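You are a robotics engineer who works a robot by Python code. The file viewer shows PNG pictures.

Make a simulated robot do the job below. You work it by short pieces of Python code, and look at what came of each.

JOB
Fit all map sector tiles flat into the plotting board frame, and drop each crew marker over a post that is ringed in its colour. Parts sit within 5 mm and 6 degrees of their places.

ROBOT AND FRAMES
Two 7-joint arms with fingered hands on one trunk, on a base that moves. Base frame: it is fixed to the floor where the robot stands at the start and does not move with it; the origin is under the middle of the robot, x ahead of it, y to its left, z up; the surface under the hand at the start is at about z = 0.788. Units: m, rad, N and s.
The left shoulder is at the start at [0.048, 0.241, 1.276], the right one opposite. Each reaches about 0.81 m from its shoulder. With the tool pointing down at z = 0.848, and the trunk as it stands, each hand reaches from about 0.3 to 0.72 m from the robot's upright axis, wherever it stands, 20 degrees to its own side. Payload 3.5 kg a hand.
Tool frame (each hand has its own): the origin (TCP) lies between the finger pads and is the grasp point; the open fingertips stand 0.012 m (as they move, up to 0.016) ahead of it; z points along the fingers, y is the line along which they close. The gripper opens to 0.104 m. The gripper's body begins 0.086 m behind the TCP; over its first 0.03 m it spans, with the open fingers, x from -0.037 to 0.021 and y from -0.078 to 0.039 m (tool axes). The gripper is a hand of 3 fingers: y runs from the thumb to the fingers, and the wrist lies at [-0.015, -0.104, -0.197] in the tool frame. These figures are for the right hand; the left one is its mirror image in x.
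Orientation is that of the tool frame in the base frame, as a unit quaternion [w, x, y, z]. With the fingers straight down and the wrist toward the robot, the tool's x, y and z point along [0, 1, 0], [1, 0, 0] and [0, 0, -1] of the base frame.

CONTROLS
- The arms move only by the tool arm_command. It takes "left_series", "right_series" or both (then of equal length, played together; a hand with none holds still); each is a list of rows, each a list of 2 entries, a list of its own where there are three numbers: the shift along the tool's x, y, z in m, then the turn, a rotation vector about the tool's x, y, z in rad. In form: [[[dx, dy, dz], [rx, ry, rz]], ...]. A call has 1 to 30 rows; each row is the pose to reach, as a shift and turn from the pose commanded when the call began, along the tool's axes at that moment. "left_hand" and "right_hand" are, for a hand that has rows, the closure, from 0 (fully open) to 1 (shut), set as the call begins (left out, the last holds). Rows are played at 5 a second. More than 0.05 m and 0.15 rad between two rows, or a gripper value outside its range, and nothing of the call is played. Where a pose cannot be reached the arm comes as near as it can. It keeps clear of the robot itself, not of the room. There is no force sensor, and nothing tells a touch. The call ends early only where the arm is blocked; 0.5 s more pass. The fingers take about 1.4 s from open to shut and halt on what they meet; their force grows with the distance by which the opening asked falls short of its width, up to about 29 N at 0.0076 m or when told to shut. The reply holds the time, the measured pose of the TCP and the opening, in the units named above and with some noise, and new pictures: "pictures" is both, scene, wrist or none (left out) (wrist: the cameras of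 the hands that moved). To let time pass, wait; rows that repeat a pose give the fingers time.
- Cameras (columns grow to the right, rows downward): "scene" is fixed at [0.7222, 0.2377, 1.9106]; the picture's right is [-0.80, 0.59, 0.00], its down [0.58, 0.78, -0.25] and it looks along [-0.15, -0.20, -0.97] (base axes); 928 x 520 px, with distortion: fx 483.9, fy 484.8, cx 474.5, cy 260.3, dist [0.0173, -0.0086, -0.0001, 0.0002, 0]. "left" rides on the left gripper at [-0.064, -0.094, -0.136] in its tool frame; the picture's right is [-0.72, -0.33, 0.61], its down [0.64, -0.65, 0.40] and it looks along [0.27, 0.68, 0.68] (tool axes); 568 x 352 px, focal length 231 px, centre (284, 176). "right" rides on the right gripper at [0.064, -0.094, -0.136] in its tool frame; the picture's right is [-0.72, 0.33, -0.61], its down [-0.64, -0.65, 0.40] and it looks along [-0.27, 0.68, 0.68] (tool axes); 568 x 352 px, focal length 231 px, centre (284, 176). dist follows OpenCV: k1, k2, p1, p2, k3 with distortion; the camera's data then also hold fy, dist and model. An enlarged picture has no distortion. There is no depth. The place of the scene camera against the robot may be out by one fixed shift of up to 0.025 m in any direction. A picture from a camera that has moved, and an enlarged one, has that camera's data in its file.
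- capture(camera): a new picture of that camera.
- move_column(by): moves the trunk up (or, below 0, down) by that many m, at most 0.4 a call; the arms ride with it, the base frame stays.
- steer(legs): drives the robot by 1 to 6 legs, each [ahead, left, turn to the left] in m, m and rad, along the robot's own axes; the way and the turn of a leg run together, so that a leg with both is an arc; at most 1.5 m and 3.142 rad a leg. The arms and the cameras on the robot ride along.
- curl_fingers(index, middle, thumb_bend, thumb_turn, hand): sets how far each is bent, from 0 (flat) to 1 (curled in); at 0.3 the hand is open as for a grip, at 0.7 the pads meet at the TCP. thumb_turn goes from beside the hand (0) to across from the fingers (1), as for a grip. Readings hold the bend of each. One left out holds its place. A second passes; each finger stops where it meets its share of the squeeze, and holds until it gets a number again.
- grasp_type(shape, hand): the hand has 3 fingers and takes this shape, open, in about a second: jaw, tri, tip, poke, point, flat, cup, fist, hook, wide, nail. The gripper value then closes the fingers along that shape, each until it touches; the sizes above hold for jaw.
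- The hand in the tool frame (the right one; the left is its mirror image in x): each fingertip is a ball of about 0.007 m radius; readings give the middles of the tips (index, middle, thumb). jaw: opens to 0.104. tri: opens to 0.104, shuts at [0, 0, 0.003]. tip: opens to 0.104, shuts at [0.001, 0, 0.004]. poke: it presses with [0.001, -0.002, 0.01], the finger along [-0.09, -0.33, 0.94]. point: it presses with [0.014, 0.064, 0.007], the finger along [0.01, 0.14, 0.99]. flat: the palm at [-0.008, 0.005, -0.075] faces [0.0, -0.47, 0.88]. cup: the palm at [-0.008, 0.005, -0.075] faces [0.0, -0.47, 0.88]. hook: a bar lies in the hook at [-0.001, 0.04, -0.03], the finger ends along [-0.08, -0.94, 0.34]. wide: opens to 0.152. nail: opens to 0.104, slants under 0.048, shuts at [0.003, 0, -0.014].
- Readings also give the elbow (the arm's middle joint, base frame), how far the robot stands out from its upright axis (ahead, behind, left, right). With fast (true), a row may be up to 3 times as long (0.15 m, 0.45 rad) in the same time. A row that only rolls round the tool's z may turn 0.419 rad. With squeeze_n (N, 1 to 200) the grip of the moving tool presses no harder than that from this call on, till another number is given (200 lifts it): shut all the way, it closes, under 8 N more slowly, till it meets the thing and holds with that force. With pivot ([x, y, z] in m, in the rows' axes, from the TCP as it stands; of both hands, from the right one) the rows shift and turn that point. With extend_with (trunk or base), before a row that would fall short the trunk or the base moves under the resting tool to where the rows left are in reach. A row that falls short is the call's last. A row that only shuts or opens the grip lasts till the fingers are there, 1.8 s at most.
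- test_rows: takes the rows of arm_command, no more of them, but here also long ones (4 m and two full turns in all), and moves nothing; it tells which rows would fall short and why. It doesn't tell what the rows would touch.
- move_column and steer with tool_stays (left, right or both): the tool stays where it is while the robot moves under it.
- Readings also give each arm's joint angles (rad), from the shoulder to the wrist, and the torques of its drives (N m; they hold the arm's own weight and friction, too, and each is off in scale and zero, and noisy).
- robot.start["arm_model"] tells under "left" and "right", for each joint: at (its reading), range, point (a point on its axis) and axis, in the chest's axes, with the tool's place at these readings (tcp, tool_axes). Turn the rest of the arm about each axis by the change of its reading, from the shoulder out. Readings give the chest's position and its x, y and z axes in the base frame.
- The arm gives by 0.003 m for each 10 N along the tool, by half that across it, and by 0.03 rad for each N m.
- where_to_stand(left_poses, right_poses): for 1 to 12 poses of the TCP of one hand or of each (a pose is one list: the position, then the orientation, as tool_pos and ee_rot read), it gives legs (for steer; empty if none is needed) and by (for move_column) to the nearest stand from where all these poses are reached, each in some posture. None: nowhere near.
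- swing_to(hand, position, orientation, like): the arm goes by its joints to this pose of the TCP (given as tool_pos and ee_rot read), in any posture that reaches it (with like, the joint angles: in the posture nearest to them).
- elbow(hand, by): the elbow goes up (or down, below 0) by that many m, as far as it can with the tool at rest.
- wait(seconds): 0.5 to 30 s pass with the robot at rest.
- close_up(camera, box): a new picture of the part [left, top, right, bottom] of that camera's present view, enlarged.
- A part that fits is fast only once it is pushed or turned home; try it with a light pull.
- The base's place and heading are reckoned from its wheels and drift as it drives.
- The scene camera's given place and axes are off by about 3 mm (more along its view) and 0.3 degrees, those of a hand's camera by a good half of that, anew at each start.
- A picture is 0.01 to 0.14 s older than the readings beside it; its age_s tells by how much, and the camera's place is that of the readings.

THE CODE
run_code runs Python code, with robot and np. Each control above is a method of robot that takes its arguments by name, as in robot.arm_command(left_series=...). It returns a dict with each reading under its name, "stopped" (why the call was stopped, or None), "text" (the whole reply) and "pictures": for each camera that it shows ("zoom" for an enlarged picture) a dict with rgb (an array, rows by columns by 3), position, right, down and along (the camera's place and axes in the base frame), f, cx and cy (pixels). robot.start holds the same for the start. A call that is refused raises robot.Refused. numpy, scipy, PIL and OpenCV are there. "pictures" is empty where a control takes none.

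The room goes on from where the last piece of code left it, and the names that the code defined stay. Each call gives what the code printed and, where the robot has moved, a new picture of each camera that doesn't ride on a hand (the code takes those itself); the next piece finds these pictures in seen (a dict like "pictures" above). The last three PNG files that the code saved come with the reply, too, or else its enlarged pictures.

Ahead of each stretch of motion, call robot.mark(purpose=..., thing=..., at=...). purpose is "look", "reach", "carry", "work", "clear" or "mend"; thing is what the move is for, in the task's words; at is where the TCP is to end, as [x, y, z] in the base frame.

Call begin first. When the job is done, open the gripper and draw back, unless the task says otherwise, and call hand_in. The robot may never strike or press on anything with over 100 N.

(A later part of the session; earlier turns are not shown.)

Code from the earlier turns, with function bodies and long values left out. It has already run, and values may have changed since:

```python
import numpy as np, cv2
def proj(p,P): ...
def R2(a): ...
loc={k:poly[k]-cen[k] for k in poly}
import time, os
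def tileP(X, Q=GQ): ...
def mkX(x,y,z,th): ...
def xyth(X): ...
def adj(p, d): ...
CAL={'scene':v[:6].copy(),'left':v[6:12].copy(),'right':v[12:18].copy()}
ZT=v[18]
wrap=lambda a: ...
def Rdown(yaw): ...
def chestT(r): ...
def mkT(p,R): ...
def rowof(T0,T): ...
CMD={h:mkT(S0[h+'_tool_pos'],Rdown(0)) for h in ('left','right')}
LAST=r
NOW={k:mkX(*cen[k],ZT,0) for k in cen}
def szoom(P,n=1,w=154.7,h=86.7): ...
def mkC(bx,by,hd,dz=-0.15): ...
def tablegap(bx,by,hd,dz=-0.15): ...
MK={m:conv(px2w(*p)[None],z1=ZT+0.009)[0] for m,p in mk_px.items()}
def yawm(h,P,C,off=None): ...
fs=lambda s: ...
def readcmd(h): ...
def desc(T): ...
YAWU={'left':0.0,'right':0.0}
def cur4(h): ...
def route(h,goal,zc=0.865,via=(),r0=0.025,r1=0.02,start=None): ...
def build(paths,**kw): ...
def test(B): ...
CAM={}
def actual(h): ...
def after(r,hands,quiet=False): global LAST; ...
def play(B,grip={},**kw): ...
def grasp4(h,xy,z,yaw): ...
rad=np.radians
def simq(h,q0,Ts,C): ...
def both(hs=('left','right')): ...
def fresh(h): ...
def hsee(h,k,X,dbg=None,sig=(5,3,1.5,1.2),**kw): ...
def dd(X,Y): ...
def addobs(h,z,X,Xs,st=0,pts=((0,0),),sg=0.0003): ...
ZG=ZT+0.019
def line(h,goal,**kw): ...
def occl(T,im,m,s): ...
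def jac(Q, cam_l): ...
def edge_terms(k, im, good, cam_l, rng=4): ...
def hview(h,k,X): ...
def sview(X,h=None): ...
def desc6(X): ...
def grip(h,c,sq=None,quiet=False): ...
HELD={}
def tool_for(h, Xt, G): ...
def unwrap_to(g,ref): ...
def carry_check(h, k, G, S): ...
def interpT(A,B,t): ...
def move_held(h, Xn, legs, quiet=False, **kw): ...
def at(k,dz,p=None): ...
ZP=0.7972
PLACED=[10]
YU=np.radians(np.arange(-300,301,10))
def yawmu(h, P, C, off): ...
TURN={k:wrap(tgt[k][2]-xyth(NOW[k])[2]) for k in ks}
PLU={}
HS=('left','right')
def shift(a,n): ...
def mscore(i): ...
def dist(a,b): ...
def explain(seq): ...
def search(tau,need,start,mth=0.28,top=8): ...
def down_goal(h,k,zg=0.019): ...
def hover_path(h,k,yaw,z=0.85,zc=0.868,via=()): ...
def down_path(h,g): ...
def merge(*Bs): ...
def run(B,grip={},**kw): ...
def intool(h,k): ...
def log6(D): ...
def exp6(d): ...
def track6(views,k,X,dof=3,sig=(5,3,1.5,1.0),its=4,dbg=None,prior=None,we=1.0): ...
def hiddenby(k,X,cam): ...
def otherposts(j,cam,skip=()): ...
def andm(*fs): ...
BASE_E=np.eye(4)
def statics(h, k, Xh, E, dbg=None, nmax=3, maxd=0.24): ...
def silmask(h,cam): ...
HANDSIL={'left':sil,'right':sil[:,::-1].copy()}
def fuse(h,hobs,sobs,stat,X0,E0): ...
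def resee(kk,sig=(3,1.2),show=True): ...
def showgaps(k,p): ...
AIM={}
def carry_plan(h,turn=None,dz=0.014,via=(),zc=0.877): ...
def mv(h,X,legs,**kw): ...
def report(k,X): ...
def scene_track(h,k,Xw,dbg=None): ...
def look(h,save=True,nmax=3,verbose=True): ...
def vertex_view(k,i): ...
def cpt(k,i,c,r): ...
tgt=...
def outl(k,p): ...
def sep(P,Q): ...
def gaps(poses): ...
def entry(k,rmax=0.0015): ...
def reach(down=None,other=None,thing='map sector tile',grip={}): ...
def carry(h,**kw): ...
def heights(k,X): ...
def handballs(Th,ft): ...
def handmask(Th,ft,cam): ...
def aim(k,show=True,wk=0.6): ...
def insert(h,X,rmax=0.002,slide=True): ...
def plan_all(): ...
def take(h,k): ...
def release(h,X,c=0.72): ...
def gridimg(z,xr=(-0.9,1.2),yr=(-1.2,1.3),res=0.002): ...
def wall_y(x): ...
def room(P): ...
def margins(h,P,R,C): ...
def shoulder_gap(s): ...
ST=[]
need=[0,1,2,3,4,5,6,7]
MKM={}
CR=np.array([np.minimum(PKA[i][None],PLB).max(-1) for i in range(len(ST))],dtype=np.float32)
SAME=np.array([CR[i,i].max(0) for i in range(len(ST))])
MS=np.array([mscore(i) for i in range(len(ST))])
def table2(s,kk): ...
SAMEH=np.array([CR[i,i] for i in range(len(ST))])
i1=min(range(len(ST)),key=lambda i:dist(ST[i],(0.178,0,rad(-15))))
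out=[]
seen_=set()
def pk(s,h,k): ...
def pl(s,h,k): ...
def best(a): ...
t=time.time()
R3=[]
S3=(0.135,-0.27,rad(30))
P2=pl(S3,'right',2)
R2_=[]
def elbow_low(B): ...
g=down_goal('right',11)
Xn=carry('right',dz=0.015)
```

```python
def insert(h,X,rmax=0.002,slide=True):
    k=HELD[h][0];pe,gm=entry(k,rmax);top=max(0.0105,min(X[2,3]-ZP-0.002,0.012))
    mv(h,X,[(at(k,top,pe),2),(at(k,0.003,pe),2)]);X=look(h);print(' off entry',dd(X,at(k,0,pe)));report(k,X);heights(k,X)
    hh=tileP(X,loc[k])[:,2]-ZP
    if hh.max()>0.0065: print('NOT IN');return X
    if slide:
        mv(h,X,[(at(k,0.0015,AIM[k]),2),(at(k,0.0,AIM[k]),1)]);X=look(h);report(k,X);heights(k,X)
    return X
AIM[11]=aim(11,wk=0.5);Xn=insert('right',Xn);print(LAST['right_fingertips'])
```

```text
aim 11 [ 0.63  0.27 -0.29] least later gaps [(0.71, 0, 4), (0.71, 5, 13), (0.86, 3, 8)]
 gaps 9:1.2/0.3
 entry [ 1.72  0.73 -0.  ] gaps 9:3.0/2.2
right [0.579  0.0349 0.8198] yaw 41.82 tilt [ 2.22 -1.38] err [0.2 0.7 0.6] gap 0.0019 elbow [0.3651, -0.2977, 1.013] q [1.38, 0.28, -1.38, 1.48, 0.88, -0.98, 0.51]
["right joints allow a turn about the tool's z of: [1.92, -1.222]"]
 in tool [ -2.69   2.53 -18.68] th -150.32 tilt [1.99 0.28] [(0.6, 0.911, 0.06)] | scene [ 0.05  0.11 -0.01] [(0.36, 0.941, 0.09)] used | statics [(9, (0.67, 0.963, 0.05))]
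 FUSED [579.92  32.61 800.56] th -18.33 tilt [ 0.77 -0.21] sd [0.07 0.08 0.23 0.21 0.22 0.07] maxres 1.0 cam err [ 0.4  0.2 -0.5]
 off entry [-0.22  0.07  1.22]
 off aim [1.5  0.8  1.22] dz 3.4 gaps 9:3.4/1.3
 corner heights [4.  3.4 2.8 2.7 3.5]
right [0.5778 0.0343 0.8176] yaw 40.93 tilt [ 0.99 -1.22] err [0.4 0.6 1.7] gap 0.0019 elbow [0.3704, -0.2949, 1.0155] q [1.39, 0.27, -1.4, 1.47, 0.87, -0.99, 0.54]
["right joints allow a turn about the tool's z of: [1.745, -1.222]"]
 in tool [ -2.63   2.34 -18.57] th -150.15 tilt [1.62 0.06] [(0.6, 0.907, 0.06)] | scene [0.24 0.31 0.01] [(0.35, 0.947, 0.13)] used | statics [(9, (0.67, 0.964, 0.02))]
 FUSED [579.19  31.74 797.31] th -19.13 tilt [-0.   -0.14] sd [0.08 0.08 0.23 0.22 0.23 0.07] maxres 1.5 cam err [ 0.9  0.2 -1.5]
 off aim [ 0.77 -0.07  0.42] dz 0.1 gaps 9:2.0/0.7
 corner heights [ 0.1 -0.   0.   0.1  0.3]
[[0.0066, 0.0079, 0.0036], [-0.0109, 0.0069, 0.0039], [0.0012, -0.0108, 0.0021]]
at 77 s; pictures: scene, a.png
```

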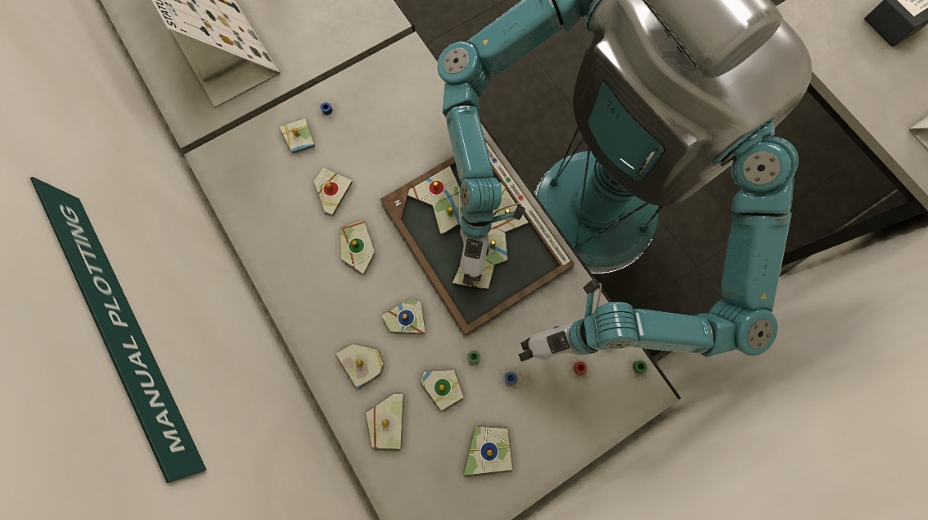

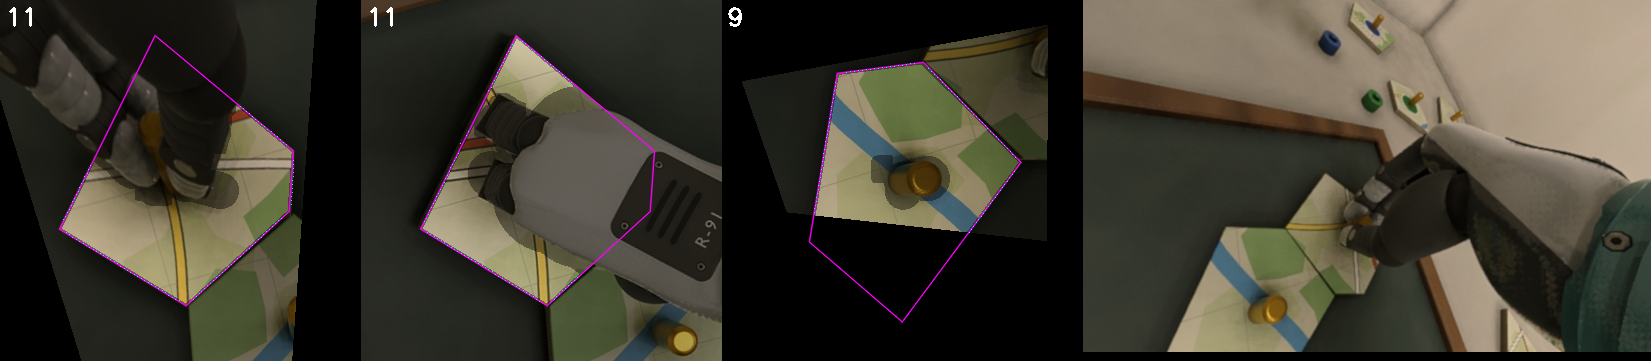

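```python
k=11;pa=AIM[k]+np.array([-0.0007,-0.0001,rad(-0.15)])
mv('right',Xn,[(at(k,0.0004,pa),2)]);Xn=look('right');report(k,Xn);heights(k,Xn)
```

```text
right [0.5762 0.0333 0.8163] yaw 40.42 tilt [ 1.07 -1.2 ] err [ 0.2 -0.4  0.1] gap 0.0019 elbow [0.3693, -0.2927, 1.0186] q [1.38, 0.28, -1.4, 1.48, 0.86, -1.0, 0.56]
["right joints allow a turn about the tool's z of: [1.745, -1.222]"]
 in tool [ -2.72   2.19 -18.71] th -149.95 tilt [ 1.66 -0.07] [(0.6, 0.91, 0.1)] | scene [0.01 0.02 0.02] [(0.35, 0.975, 0.1)] used | statics [(9, (0.67, 0.964, 0.07))]
 FUSED [578.45  31.07 797.48] th -19.41 tilt [ 0.28 -0.02] sd [0.07 0.08 0.24 0.22 0.22 0.07] maxres 1.4 cam err [ 1.4  0.5 -0.2]
 off aim [ 0.03 -0.74  0.13] dz 0.3 gaps 9:1.0/-0.0
 corner heights [0.5 0.3 0.1 0.  0.3]
at 78 s; pictures: scene, a.png
```

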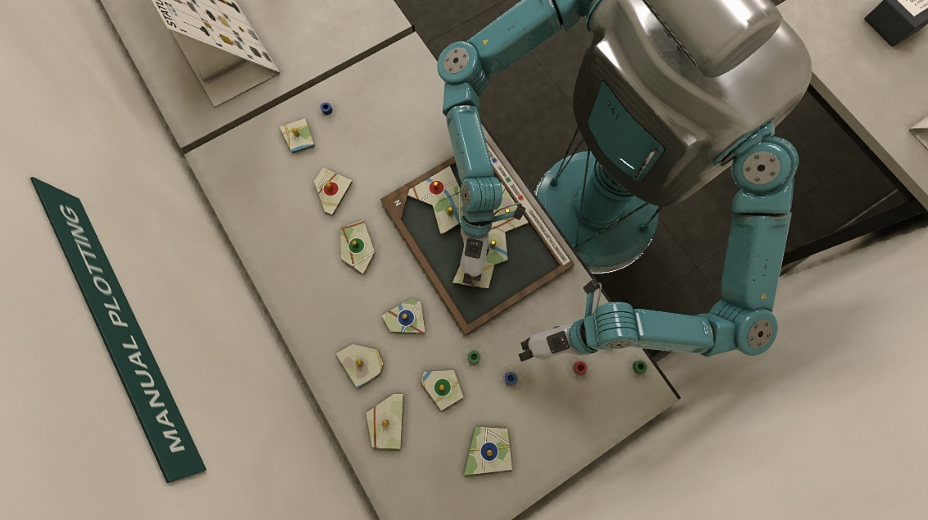

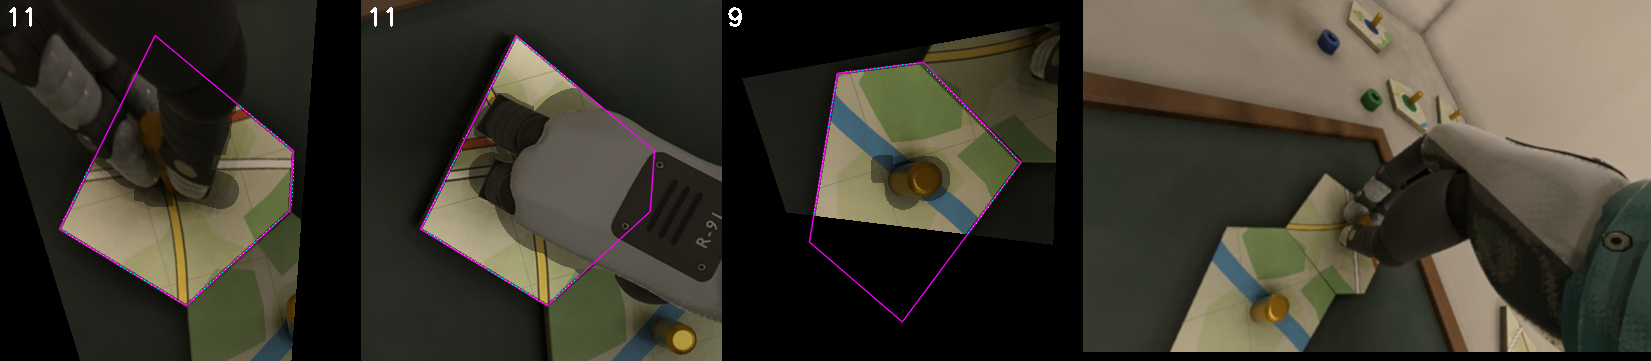

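```python
release('right',Xn)
B=build({'right':route('right',[0.55,-0.30,0.875,rad(5)],zc=0.872,r0=0.022)},v0=0.008);elbow_low(B)
robot.mark(purpose='clear',thing='map sector tile',at=[0.55,-0.30,0.875]);run(B)
resee(PLACED+need);plan_all()
def baseT(s): return mkX(s[0],s[1],0,s[2])
def virt(s,seqs):
    # test waypoint chains as if the robot stood at s (world x,y,z,yaw per hand); moves nothing
    Bn=BASE_E@baseT(LAST['robot x, y, heading']);M=np.linalg.inv(BASE_E)@Bn@np.linalg.inv(baseT(s));dy=xyth(M)[2];a={}
    for h,W in seqs.items():
        rows=[];p=cur4(h)
        for w in W:
            w=np.array([*(M@[w[0],w[1],w[2],1])[:3],w[3]+dy]);n=int(max(1,np.ceil(abs(w[3]-p[3])/0.7),np.ceil(np.linalg.norm(w[:3]-p[:3])/0.2)))
            rows+=[p+(w-p)*t for t in np.linspace(0,1,n+1)[1:]];p=w
        a[h]=[rowof(CMD[h],mkT(q[:3],Rdown(q[3]))) for q in rows]
    n=max(len(x) for x in a.values());a={h+'_series':x+[x[-1]]*(n-len(x)) for h,x in a.items()}
    r=robot.test_rows(**a);return '%d rows: '%n+' '.join(l for l in r['text'].split('\n') if 'fingertips' not in l)[:330]
def wps(k,yaw,d=None,lift=True):
    d=np.degrees(TURN[k]) if d is None else d;a=NOW[k][:2,3];b=tgt[k][:2];y=rad(yaw);e=rad(yaw+d)
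    return [[*a,0.86,y],[*a,ZG,y],[*a,0.875,y],[*b,0.875,e],[*b,0.815,e]]+([[*b,0.87,e]] if lift else [])
S1=(0.172,0.0,rad(-12))
print(virt(S1,{'left':wps(4,-20)+wps(0,10)}))
print(virt(S1,{'left':wps(4,-5)+wps(0,20)}))
print(virt(S1,{'right':wps(5,-40,191)}))
```

```text
["right joints allow a turn about the tool's z of: [1.745, -1.222]"]
 on release [-0.37  0.24 -0.22] off aim [-0.35 -0.5  -0.08] dz 0.5 gaps 9:0.6/-0.2
 corner heights [0.8 0.7 0.4 0.2 0.2]
 elbow guess right lowest [ 0.37  -0.295  1.022] room 0.392 at [ 0.31 -0.43  1.05] end q [ 1.35  1.14 -1.23  1.97  0.94 -1.11  0.81] ikerr 0.0000
right [ 0.5502 -0.3016  0.876 ] yaw 4.94 tilt [0.02 0.07] err [ 0.2 -1.6  1. ] gap 0.0261 elbow [0.2307, -0.5014, 1.0684] q [1.32, 1.14, -1.2, 1.97, 0.94, -1.13, 0.8]
["right joints allow a turn about the tool's z of: [2.443, -3.142]"]
 tile 10 moved [ 0. -0. -0.] off target [-0.61 -0.2  -0.32] [(0.97, 0.978, 0.1)] 
 tile 12 moved [ 0. -0. -0.] off target [-0.87 -0.67 -0.12] [(0.97, 0.995, 0.06)] 
 tile 8 moved [ 0. -0. -0.] off target [ 1.02  0.35 -0.75] [(0.96, 0.993, 0.09)] 
 tile 13 moved [ 0.  0. -0.] off target [-0.47 -0.94 -1.3 ] [(0.98, 0.989, 0.07)] 
 tile 9 moved [-0.32 -0.05  0.29] off target [ 0.78  0.14 -0.92] [(0.97, 0.98, 0.06)] 
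 tile 11 moved [-0.14 -0.09  0.07] off target [ 0.15 -0.32 -0.3 ] [(1.0, 0.994, 0.1)] 
 tile 0 moved [-0.01 -0.01 -0.08]  [(1.0, 0.998, 0.08)] 
 tile 1 moved [ 0.05  0.09 -0.09]  [(1.0, 0.993, 0.06)] 
 tile 2 moved [-0.01 -0.02 -0.07]  [(1.0, 0.998, 0.07)] 
 tile 3 moved [ 0.1  -0.01 -0.06]  [(1.0, 0.999, 0.09)] 
 tile 4 moved [-0.   -0.   -0.07]  [(1.0, 0.999, 0.08)] 
 tile 5 moved [ 0.    0.   -0.07]  [(1.0, 0.999, 0.09)] 
 tile 6 moved [-0.    0.   -0.07]  [(1.0, 0.999, 0.07)] 
 tile 7 moved [-0.    0.   -0.07]  [(1.0, 0.997, 0.05)] 
0 [ 0.5 -0.3 -0.1] 6:1.6/1.6 11:1.3/1.1 4:1.2/1.0 5:1.6/1.0 F:0.5/0.2 13:2.5/2.5
1 [ 0.4  0.5 -0.1] 3:1.2/1.6 9:1.8/1.0 11:1.7/1.6 6:1.2/1.3 7:1.5/1.5 F:0.4/0.3
2 [-0.6 -0.2 -0.1] 12:0.9/1.0 10:1.0/1.2 F:0.8/0.6 F:0.3/0.2
3 [ 0.2  0.4 -0.5] 1:1.2/1.6 8:1.1/0.8 9:1.9/1.4 7:1.3/0.9 F:1.3/0.7
4 [ 0.6 -1.  -0.2] 0:1.2/1.0 11:1.4/1.8 9:2.5/1.6 10:1.8/1.8 13:0.5/2.0 8:0.9/0.9
5 [-0.2 -0.4 -0.7] 0:1.6/1.0 13:1.5/0.7 12:1.9/1.3 cut:1.4/0.8 F:1.3/0.4
6 [ 0.4  0.1 -0.1] 11:1.8/1.5 0:1.6/1.6 1:1.2/1.3 F:0.6/0.4 F:0.8/0.7
7 [-0.   0.4 -0.2] 1:1.5/1.5 3:1.3/0.9 F:0.6/0.3 F:1.0/0.7
22 rows: every row is in reach
22 rows: every row is in reach
11 rows: every row is in reach
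at 82 s; pictures: scene, a.png
```

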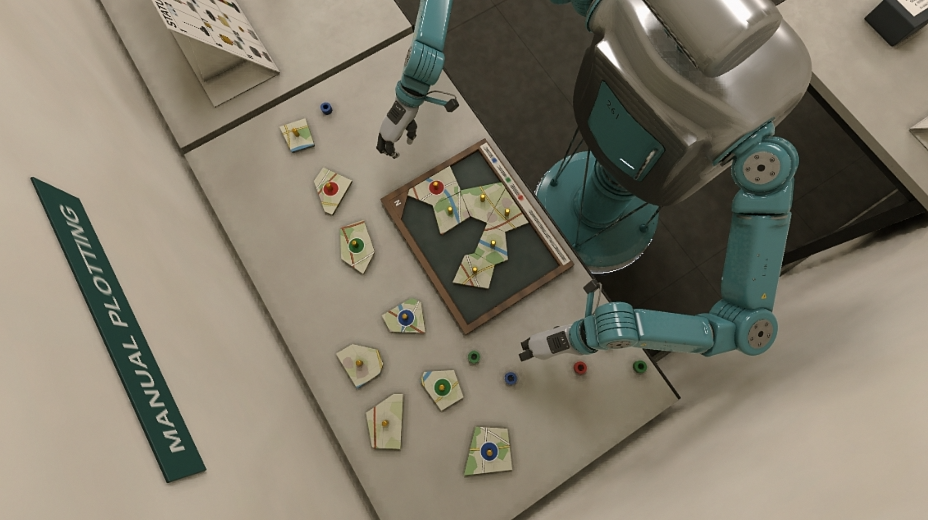

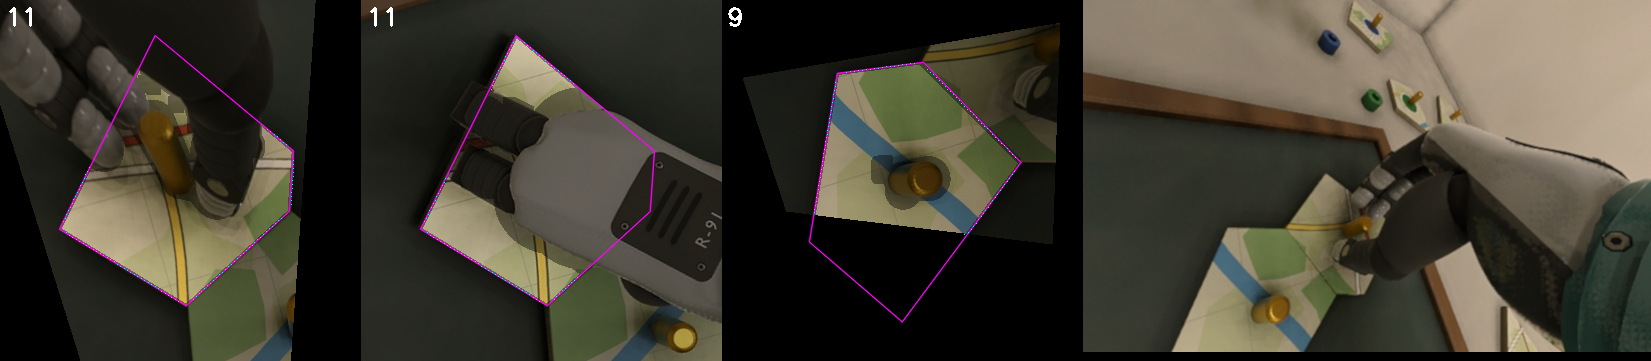

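```python
def relocate(hands=('left','right')):
    # base error from the tiles that the hand cameras see
    global BASE_E
    A=[];Bp=[]
    for h in hands:
        fresh(h);cam=adj(CAM[h],CAL[h]);Ei=np.linalg.inv(BASE_E);c=[]
        for j,Y in NOW.items():
            if j in [a[0] for a in HELD.values()]: continue
            Yr=Ei@Y;P=tileP(Yr,np.vstack([loc[j]*0.8,loc[j]*0.4]));uv=proj(cam,P)
            ok=(uv[:,0]>0)&(uv[:,0]<568)&(uv[:,1]>0)&(uv[:,1]<352)&((P-cam['position'])@cam['along']>0)
            ok&=HANDSIL[h][uv[:,1].clip(0,351).astype(int),uv[:,0].clip(0,567).astype(int)]==0
            d=np.linalg.norm(Yr[:3,3]-cam['position'])
            if ok.mean()>0.6 and d<0.55: c.append((d/ok.mean(),j))
        for _,j in sorted(c)[:3]:
            Yr=Ei@NOW[j];hv=hview(h,j,Yr)
            ms=andm(hv[0][1],silmask(h,cam));bs=(0,None,None)
            for o in ((0,0),(.006,0),(-.006,0),(0,.006),(0,-.006)):
                Y0=Yr.copy();Y0[:2,3]+=o;Y,info=track6([(hv[0][0],ms)],j,Y0,3,sig=(9,6,3,1.5))
                if info['ncc']>bs[0]: bs=(info['ncc'],Y,info)
                if info['ncc']>0.85: break
            print(' ',h,j,dd(bs[1],Yr) if bs[0] else None,bs[2]['v'] if bs[0] else '')
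            if bs[0]>0.8:
                for q in ((0.02,0),(-0.02,0),(0,0.02),(0,-0.02)): A.append(tileP(bs[1],np.array(q))[:2]);Bp.append(tileP(NOW[j],np.array(q))[:2])
    if not A: print('no tiles seen');return
    A=np.array(A);Bp=np.array(Bp);a=A-A.mean(0);b=Bp-Bp.mean(0);th=np.arctan2((a[:,0]*b[:,1]-a[:,1]*b[:,0]).sum(),(a*b).sum())
    t=Bp.mean(0)-R2(th)@A.mean(0);BASE_E=mkX(t[0],t[1],0,th);print(' base error: turn %.2f deg, at the board'%np.degrees(th),((BASE_E@[0.53,-0.05,0,1])[:2]-[0.53,-0.05]).round(4),'rms %.1f mm'%(1e3*np.sqrt(((A@R2(th).T+t-Bp)**2).sum(1).mean())))
def drive(leg,thing='map sector tile',purpose='reach',h='left'):
    global LAST
    B0=baseT(LAST['robot x, y, heading']);robot.mark(purpose=purpose,thing=thing,at=(B0@baseT(leg)@np.linalg.inv(B0)@CMD[h])[:3,3].round(3).tolist())
    r=robot.steer(legs=[[float(a) for a in leg]]);B1=baseT(r['robot x, y, heading']);D=B1@np.linalg.inv(B0);print(' moved',xyth(np.linalg.inv(B0)@B1).round(4),'now',r['robot x, y, heading'],'t',r['time_s'],r['stands out'])
    for hh in HS: CMD[hh]=D@CMD[hh];YAWU[hh]+=xyth(D)[2]
    after(r,list(HS))
    for hh in HS:
        c=readcmd(hh);print(' cmd check',hh,(log6(np.linalg.inv(CMD[hh])@c)*[1e3,1e3,1e3,57.3,57.3,57.3]).round(2));CMD[hh]=c
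    return r
r=drive([0.172,0.009,-0.212])
relocate()
```

```text
moved [ 0.1737 -0.0104 -0.213 ] now [0.1722, -0.0114, -0.21] t 83.9 [0.633, 0.24, 0.533, 0.574]
left [0.7827 0.1261 0.8752] yaw -30.28 tilt [-0.   -0.05] err [-3.4  2.7  0.2] gap 0.0306 elbow [0.5157, 0.384, 0.9851] q [0.96, 0.85, -0.65, 1.86, 0.91, -1.32, 0.36]
right [ 0.6483 -0.4173  0.8744] yaw -7.07 tilt [-0.03  0.13] err [ 0.2  2.5 -0.6] gap 0.0261 elbow [0.2909, -0.5504, 1.0683] q [1.32, 1.14, -1.2, 1.97, 0.94, -1.13, 0.8]
 cmd check left [ 1.15 -4.08  0.03 -0.08  0.12  0.07]
 cmd check right [ 1.85 -2.06 -1.04  0.09 -0.11 -0.14]
  left 4 [0.11 1.39 0.05] [(0.94, 0.989, 0.1)]
  left 3 [-0.31  1.81 -0.06] [(0.79, 0.909, 0.06)]
  left 1 [-0.05  1.51  0.04] [(0.76, 0.614, 0.06)]
  right 6 [ 0.81  2.91 -0.02] [(0.93, 0.946, 0.15)]
  right 5 [0.8  2.69 0.02] [(0.74, 0.985, 0.09)]
 base error: turn -0.11 deg, at the board [-0.0003 -0.0017] rms 0.7 mm
at 84 s; pictures: scene, 621_zoom.png, 623_zoom.png, 624_zoom.png
```

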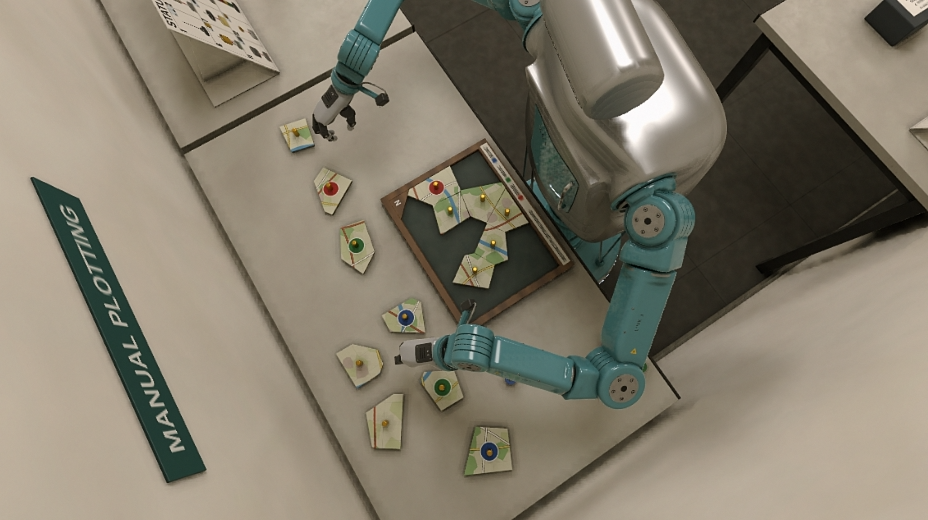

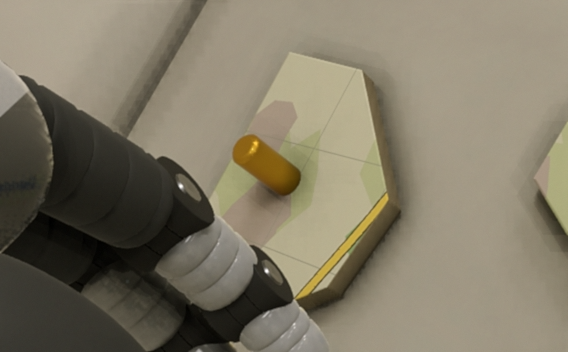

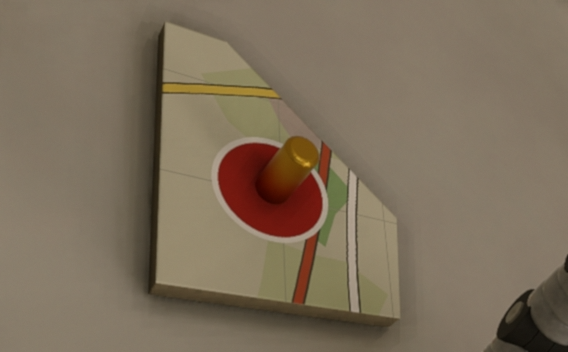

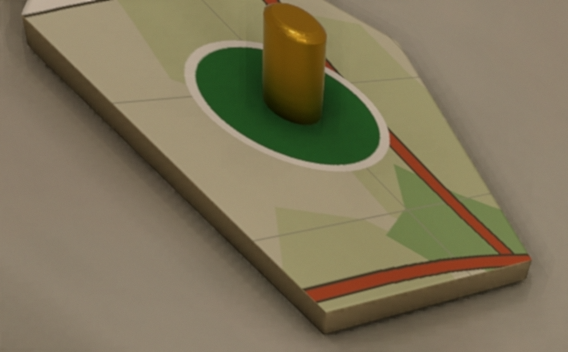

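```python
def rep(X): return np.linalg.inv(BASE_E)@X
def hover_path(h,k,yaw,z=0.85,zc=0.868,via=(),X=None):
    X=rep(NOW[k]) if X is None else X
    return route(h,grasp4(h,X[:2,3],z,rad(yaw)),zc=zc,via=via,r0=0.022,r1=0.02 if z<0.83 else 0.015)
def seek(h,k,dof=3):
    fresh(h);Yr=rep(NOW[k]);hv,z=hview(h,k,Yr);bs=(0,None,None);ms=andm(hv[1],silmask(h,adj(CAM[h],CAL[h])))
    for o in ((0,0),(.004,0),(-.004,0),(0,.004),(0,-.004)):
        Y0=Yr.copy();Y0[:2,3]+=o;Y,info=track6([(hv[0],ms)],k,Y0,dof,sig=(7,5,3,1.5,1.0))
        if info['ncc']>bs[0]: bs=(info['ncc'],Y,info)
        if info['ncc']>0.8: break
    if bs[0]<0.6: raise RuntimeError('poor match')
    return bs[1],bs[2]
def down_goal(h,k,zg=0.019):
    X,info=seek(h,k);A=actual(h);print(' hand cam vs scene',dd(X,rep(NOW[k])),info['v'])
    c=cur4(h);g=grasp4(h,X[:2,3],X[2,3]+zg,c[3]);g[:2]-=(A[:3,3]-c[:3])[:2];return g
def intool(h,k):
    X,info=seek(h,k,4);print(' post in tool',((np.linalg.inv(actual(h))@X)[:3,3]*1e3).round(1),dd(X,rep(NOW[k])),'z %.1f'%(X[2,3]*1e3),info['v']);return X
FF={'left':rad(3.5),'right':rad(-2.5)}
def carry_plan(h,turn=None,dz=0.015,via=(),zc=0.877,wk=0.6,ff=True):
    k,G=HELD[h];AIM[k]=aim(k,wk=wk);Xt=rep(at(k,dz,AIM[k]));X0=actual(h)@G
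    turn=wrap(xyth(Xt)[2]-xyth(X0)[2]) if turn is None else rad(turn)
    G=G@mkX(0,0,0,FF[h]*ff);g=unwrap_to(tool_for(h,Xt,G),cur4(h)[3]+turn)
    D=route(h,g,zc=zc,r0=0.045,r1=0.025,via=via);B=build({h:D},v0=0.006,v1=0.005,acc=0.009)
    Dw=D[::3].copy();Dw[:,:3]=Dw[:,:3]@BASE_E[:3,:3].T+BASE_E[:3,3];Dw[:,3]+=xyth(BASE_E)[2]
    print(' goal',g[:3].round(4),'yaw %.1f'%np.degrees(g[3]),'clear',carry_check(h,k,G,Dw));elbow_low(B);return B,g
def carry(h,**kw):
    B,g=carry_plan(h,**kw);ok,msg=test(B)
    if not ok: raise RuntimeError(msg)
    robot.mark(purpose='carry',thing='map sector tile',at=g[:3].round(4).tolist())
    play(B);k,G=HELD[h];HELD[h]=(k,G@mkX(0,0,0,FF[h]*kw.get('ff',True)));X=look(h);report(k,X);heights(k,X);return X
X,info=seek('left',4)
r=reach(None,{'left':hover_path('left',4,-20,z=ZT+0.019,X=X)})
Xn=take('left',4)
B,g=carry_plan('left');print(test(B))
```

```text
elbow guess left lowest [0.532 0.301 0.94 ] room 0.111 at [0.52 0.37 0.98] end q [ 0.95  0.55 -0.84  1.79  0.5  -1.38  0.71] ikerr 0.0000
left [0.7715 0.0248 0.8085] yaw -20.21 tilt [-0.    0.08] err [0.2 0.9 0.3] gap 0.0306 elbow [0.5311, 0.3007, 0.938] q [0.94, 0.55, -0.83, 1.79, 0.5, -1.38, 0.7]
["left joints allow a turn about the tool's z of: [2.094, -1.047]"]
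 post in tool [ 2.4  0.6 18.9] [ 0.27  0.51 -0.01] z 789.6 [(0.57, 0.916, 0.05)]
["left joints allow a turn about the tool's z of: [2.094, -1.047]"]
 gap 0.0059 [[-0.0053, 0.0074, 0.0041], [0.0114, 0.0103, 0.0038], [0.0003, -0.0105, 0.0035]] t 1.8
 in tool [  2.54  -0.8  -18.43] th -68.93 tilt [0.22 0.22] [(0.64, 0.935, 0.05)] | scene [-0.02  0.05 -0.02] [(0.17, 0.982, 0.07)] used | statics []
 FUSED [772.59  24.16 789.54] th 0.63 tilt [-0.15  0.41] sd [0.11 0.19 0.99 0.26 0.28 0.1 ] maxres 0.5 cam err [-0.2 -0.1 -0.2]
 aim 4 [ 0.19 -1.03 -0.19] least later gaps [(0.7, 5, 13), (0.85, 3, 8), (0.88, 3, 7)]
 gaps 11:1.6/2.0 9:2.4/1.4 10:1.4/1.3 13:0.4/2.0 8:0.8/0.8
 goal [ 0.5416 -0.0503  0.8306] yaw -167.3 clear (np.float64(7.0), 'tile 8')
 elbow guess left lowest [0.534 0.3   0.941] room 0.156 at [0.54 0.33 0.97] end q [ 1.15  0.3  -1.09  1.69  1.66 -1.79 -1.38] ikerr 0.0000
(True, '24 rows: every row is in reach')
at 88 s; pictures: scene, a.png
```

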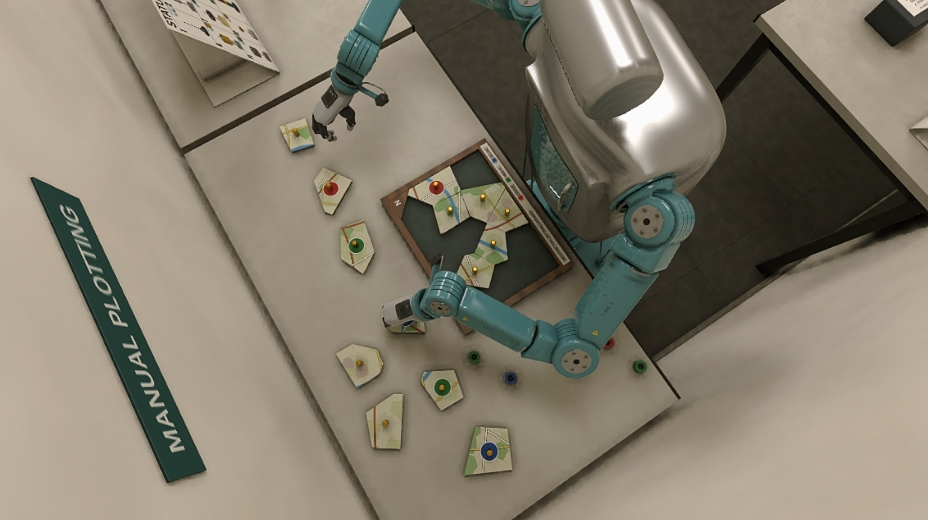

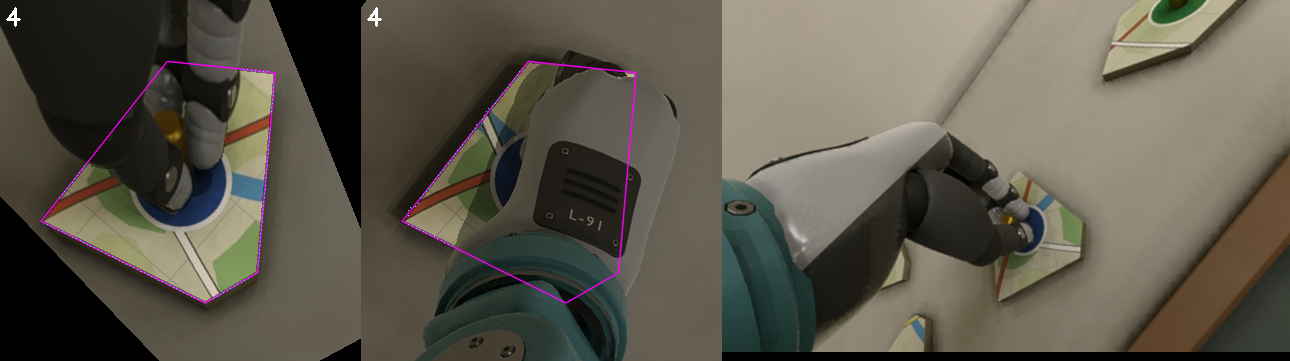

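```python
Xn=carry('left');print(LAST['left_fingertips']);entry(4,0.003)
```

```text
aim 4 [ 0.19 -1.03 -0.19] least later gaps [(0.7, 5, 13), (0.85, 3, 8), (0.88, 3, 7)]
 gaps 11:1.6/2.0 9:2.4/1.4 10:1.4/1.3 13:0.4/2.0 8:0.8/0.8
 goal [ 0.5416 -0.0503  0.8306] yaw -167.3 clear (np.float64(7.0), 'tile 8')
 elbow guess left lowest [0.534 0.3   0.941] room 0.156 at [0.54 0.33 0.97] end q [ 1.15  0.3  -1.09  1.69  1.66 -1.79 -1.38] ikerr 0.0000
left [ 0.5421 -0.05    0.8303] yaw -167.12 tilt [0.24 0.  ] err [ 0.5  0.2 -0.3] gap 0.0042 elbow [0.579, 0.2262, 0.9837] q [1.23, 0.33, -1.2, 1.68, 1.73, -1.7, -1.39]
["left joints allow a turn about the tool's z of: [2.094, -2.618]"]
 in tool [  3.55  -0.65 -18.88] th -68.28 tilt [ 2.38 -0.18] [(0.61, 0.934, 0.1)] | scene [0.05 0.05 0.09] [(0.32, 0.912, 0.17)] used | statics [(9, (0.91, 0.964, 0.07)), (11, (0.98, 0.978, 0.07)), (8, (0.89, 0.963, 0.06))]
 FUSED [541.23 -56.07 811.44] th -145.39 tilt [ 0.54 -2.29] sd [0.13 0.07 0.24 0.17 0.2  0.08] maxres 1.0 cam err [-0.7 -0.6 -0.2]
 off aim [ 0.17 -1.4  -2.58] dz 14.2 gaps 11:3.6/2.8 9:1.6/4.2 10:0.4/2.3 13:0.6/-1.5 8:1.1/1.1
 corner heights [15.7 16.  15.2 12.  12.5]
[[-0.0062, 0.0057, 0.0034], [0.0114, 0.0103, 0.0038], [0.0003, -0.0105, 0.0035]]
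 entry [ 1.09  0.33 -0.21] gaps 11:1.0/1.2 9:2.5/1.8 10:2.5/2.6 13:0.9/2.2 8:1.4/1.4
at 93 s; pictures: scene
```

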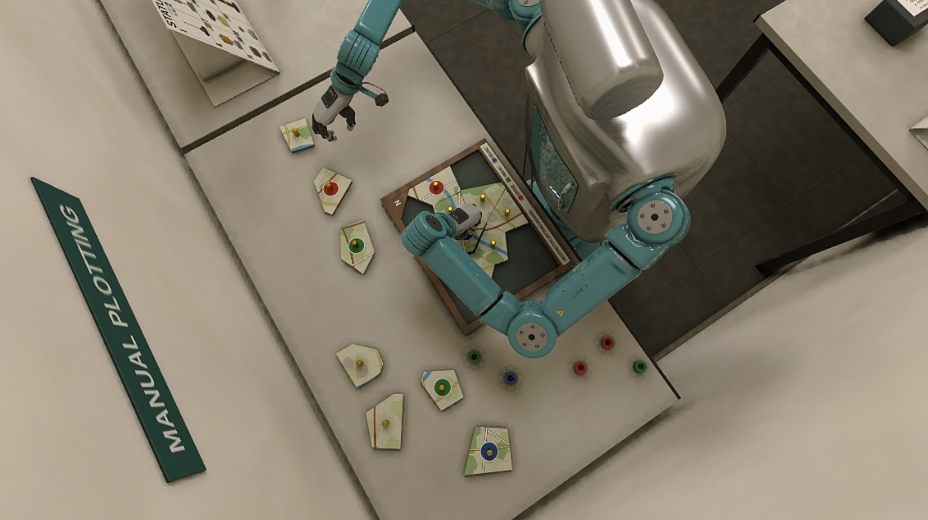

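```python
def bottom(X): return X@mkX(0,0,-0.008,0)
def mingap(k,X):
    G=[(g_+(0.0008 if b=='F' else 0)) for a,b,g_ in gaps({**{j:xyth(NOW[j]) for j in PLACED},k:xyth(bottom(X))}) if k in (a,b)];return min(G)
def align(h,X,pe,dz=0.0098,n=2):
    k=HELD[h][0];mv(h,X,[(at(k,dz,pe),n)]);X=look(h);print(' off entry',dd(X,at(k,0,pe)),'min gap %.1f'%(mingap(k,X)*1e3));report(k,X);heights(k,X);return X
def sink(h,X,pe,dz=0.0,pend=None):
    k=HELD[h][0];z0=X[2,3]-ZP;pend=AIM[k] if pend is None else pend
    mv(h,X,[(at(k,z0-0.001,pe),1),(at(k,0.005,pe),1),(at(k,0.002,(pe+pend)/2),1),(at(k,dz,pend),1)]);X=look(h);report(k,X);heights(k,X);return X
k=4;pe,gm=entry(4,0.003);Xn=align('left',Xn,pe)
```

```text
entry [ 1.09  0.33 -0.21] gaps 11:1.0/1.2 9:2.5/1.8 10:2.5/2.6 13:0.9/2.2 8:1.4/1.4
left [ 0.5421 -0.0485  0.8271] yaw -164.80 tilt [-0.37  2.18] err [-1.  -0.2  1. ] gap 0.0042 elbow [0.5755, 0.2319, 0.9757] q [1.21, 0.35, -1.18, 1.66, 1.74, -1.69, -1.4]
["left joints allow a turn about the tool's z of: [2.094, -2.618]"]
 in tool [  3.49  -0.68 -18.74] th -68.32 tilt [ 2.49 -0.11] [(0.6, 0.932, 0.07)] | scene [0.18 0.31 0.03] [(0.36, 0.964, 0.16)] used | statics [(9, (0.9, 0.964, 0.08)), (11, (0.97, 0.976, 0.07)), (8, (0.89, 0.96, 0.06))]
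 FUSED [542.48 -54.49 807.35] th -143.13 tilt [ 0.08 -0.24] sd [0.11 0.07 0.23 0.17 0.19 0.07] maxres 1.2 cam err [ 1.1 -0.3 -1.2]
 off entry [ 0.34 -0.16 -0.11] min gap 0.8
 off aim [ 1.43  0.17 -0.32] dz 10.2 gaps 11:1.0/1.2 9:2.7/2.1 10:2.6/2.8 13:0.8/2.0 8:1.7/1.7
 corner heights [10.3 10.3 10.3  9.9 10. ]
at 94 s; pictures: scene
```

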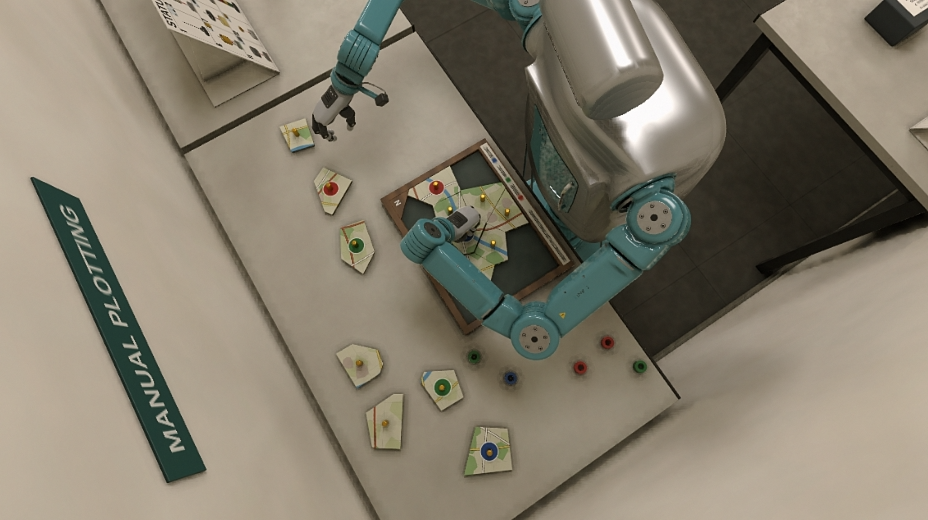

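```python
Xn=sink('left',Xn,pe,pend=AIM[4]+np.array([-0.0003,0.0002,0]))
```

```text
left [ 0.5421 -0.0499  0.8162] yaw -164.85 tilt [-0.78  2.45] err [ 0.7 -1.6  0.3] gap 0.0053 elbow [0.5752, 0.2314, 0.9734] q [1.19, 0.35, -1.18, 1.66, 1.73, -1.68, -1.42]
["left joints allow a turn about the tool's z of: [2.094, -2.618]"]
 in tool [  3.55  -0.5  -18.53] th -66.35 tilt [ 2.74 -0.38] [(0.61, 0.937, 0.06)] | scene [0.01 0.08 0.03] [(0.37, 0.915, 0.11)] used | statics [(9, (0.89, 0.969, 0.08)), (11, (0.96, 0.982, 0.07)), (8, (0.89, 0.96, 0.06))]
 FUSED [540.81 -54.96 797.5 ] th -141.22 tilt [-0.41 -0.3 ] sd [0.11 0.06 0.22 0.16 0.2  0.07] maxres 1.6 cam err [-0.7  0.7 -0.4]
 off aim [-0.24 -0.29  1.6 ] dz 0.3 gaps 11:1.6/2.6 9:3.7/0.5 10:1.3/0.0 13:-0.8/3.0 8:2.2/2.2
 corner heights [ 0.8  0.2  0.  -0.   0.4]
at 95 s; pictures: scene
```

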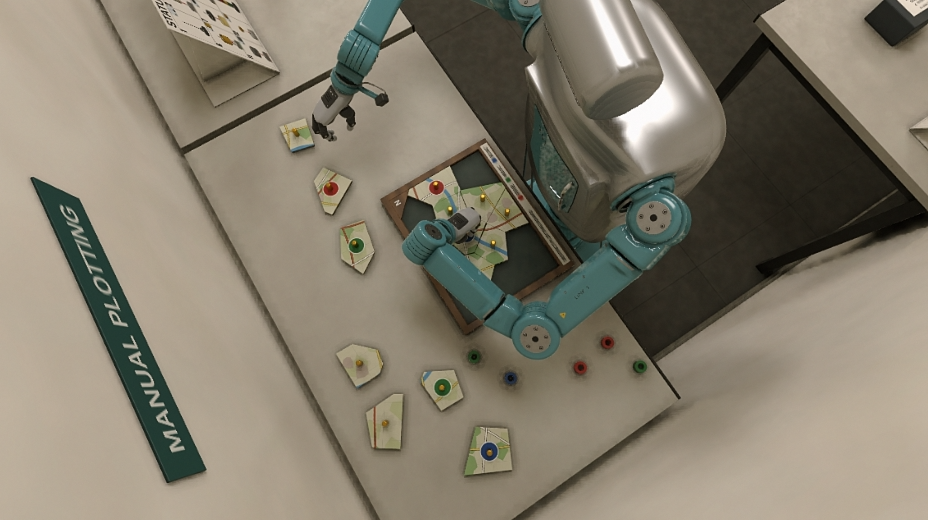

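```python
def resee(kk,sig=(3,1.2),show=True):
    ms=[]
    for k in kk:
        p=szoom(NOW[k][:3,3]);ms=[handmask(BASE_E@actual(h),LAST[h+'_fingertips'],p[0]['position']) for h in HS if h in CAM]
        X,info=track6([(p,andm(*ms))],k,NOW[k],3,sig=sig)
        good=info['ncc']>0.8 and info['n']>0.3
        if show and (np.abs(dd(X,NOW[k])).max()>0.15 or not good or show==2): print(' tile',k,'moved',dd(X,NOW[k]),('off target %s'%dd(X,at(k,0))) if k in PLACED else '',info['v'],'' if good else 'IGNORED')
        if good: NOW[k]=X
resee([13,10,12,9,11],show=2)
k=4;AIM[4]=aim(4);pa=AIM[4]+np.array([0,0,rad(-0.2)])
mv('left',Xn,[(at(k,0.0018,pa),2),(at(k,0.0002,pa),1)]);Xn=look('left');report(k,Xn);heights(k,Xn)
```

```text
tile 13 moved [-0.03 -0.5   0.89] off target [-0.5  -1.44 -0.41] [(0.38, 0.994, 0.1)] 
 tile 10 moved [-0.    0.01 -0.01] off target [-0.61 -0.18 -0.33] [(0.86, 0.97, 0.08)] 
 tile 12 moved [-0.    0.03  0.  ] off target [-0.87 -0.64 -0.11] [(0.97, 0.995, 0.07)] 
 tile 9 moved [-0.    0.07 -0.  ] off target [ 0.78  0.22 -0.92] [(0.96, 0.98, 0.05)] 
 tile 11 moved [-0.43  0.76 -0.18] off target [-0.28  0.44 -0.48] [(0.45, 0.022, 0.02)] IGNORED
 aim 4 [ 0.13 -1.35 -0.06] least later gaps [(0.85, 3, 8), (0.88, 3, 7), (0.92, 2, 12)]
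 gaps 11:1.9/2.3 9:2.8/1.6 10:1.2/1.0 13:1.0/1.5 8:1.1/1.1
left [ 0.5421 -0.0482  0.8151] yaw -166.10 tilt [-0.34  2.84] err [ 0.2  0.3 -0.8] gap 0.0053 elbow [0.5733, 0.2268, 0.9742] q [1.19, 0.34, -1.19, 1.64, 1.74, -1.69, -1.44]
["left joints allow a turn about the tool's z of: [2.094, -2.618]"]
 in tool [  3.58  -0.42 -18.54] th -65.28 tilt [ 3.14 -0.52] [(0.6, 0.921, 0.07)] | scene [-0.08 -0.2   0.07] [(0.35, 0.966, 0.07)] used | statics [(9, (0.89, 0.968, 0.1)), (11, (0.96, 0.982, 0.08)), (8, (0.89, 0.959, 0.06))]
 FUSED [540.61 -54.79 797.27] th -141.39 tilt [-0.24 -0.26] sd [0.11 0.06 0.22 0.17 0.18 0.07] maxres 1.2 cam err [-0.6 -0.8  0.3]
 off aim [-0.38  0.2   1.3 ] dz 0.1 gaps 11:1.6/2.5 9:3.4/0.4 10:1.2/0.1 13:0.5/2.8 8:1.8/1.8
 corner heights [ 0.4  0.1 -0.1 -0.2  0.1]
at 96 s; pictures: scene
```

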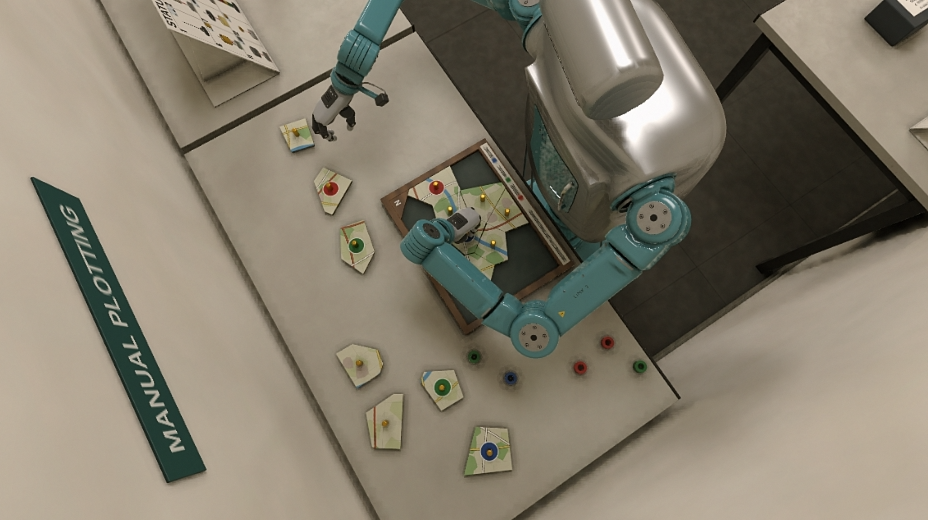

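```python
def whatif(k,X):
    o=NOW[k];NOW[k]=mkX(X[0,3],X[1,3],ZP,xyth(X)[2]);PLACED.append(k);plan_all();PLACED.remove(k);NOW[k]=o
whatif(4,Xn)
```

```text
0 [ 0.4 -0.4 -0. ] 6:1.6/1.6 11:1.4/1.0 4:1.0/2.5 5:1.4/1.0 F:0.4/0.4 13:2.5/2.5
1 [ 0.4  0.5 -0.1] 3:1.2/1.6 9:1.7/1.0 11:1.7/1.6 6:1.2/1.3 7:1.5/1.5 F:0.4/0.3
2 [-0.6 -0.2 -0.1] 12:0.9/1.0 10:1.0/1.2 F:0.8/0.6 F:0.3/0.2
3 [ 0.2  0.5 -0.5] 1:1.2/1.6 8:1.1/0.8 9:1.9/1.4 7:1.3/0.9 F:1.3/0.7
5 [-0.2 -0.4 -0.4] 0:1.4/1.0 13:1.0/1.0 12:1.8/1.5 cut:1.1/0.8 F:1.2/0.7
6 [ 0.4  0.1 -0.1] 11:1.8/1.5 0:1.6/1.6 1:1.2/1.3 F:0.6/0.4 F:0.8/0.7
7 [-0.   0.4 -0.2] 1:1.5/1.5 3:1.3/0.9 F:0.6/0.3 F:1.0/0.7
at 96 s; pictures: none, as the robot has not moved
```

```python
release('left',Xn)
r=reach(None,{'left':hover_path('left',0,15,z=0.845)})
resee(PLACED,show=2)
g=down_goal('left',0)
```

```text
["left joints allow a turn about the tool's z of: [2.094, -2.618]"]
 on release [-0.02 -0.03 -0.17] off aim [-0.39  0.17  1.13] dz -0.1 gaps 11:1.6/2.5 9:3.3/0.5 10:1.1/0.1 13:0.5/2.6 8:1.7/1.7
 corner heights [-0.1  0.1  0.1 -0.3 -0.4]
 elbow guess left lowest [0.577 0.226 0.979] room 0.104 at [0.54 0.38 1.02] end q [ 1.32  0.59 -0.95  1.07  0.59 -1.24  0.86] ikerr 0.0000
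Traceback (most recent call last):
  File "code82", line 3, in <module>
    r=reach(None,{'left':hover_path('left',0,15,z=0.845)})
  File "code52", line 11, in reach
    if not ok: raise RuntimeError(msg)
               ^^^^^^^^^^^^^^^^^^^^^^^
RuntimeError: 27 rows: left hand would fall short: row 26 (row 26: the arm is stretched; short by 0.012 m and 5.061 rad; another posture of the arm reaches the last pose; with extend_with the robot looks for a place from which the rows are in reach)
at 97 s; pictures: scene
```

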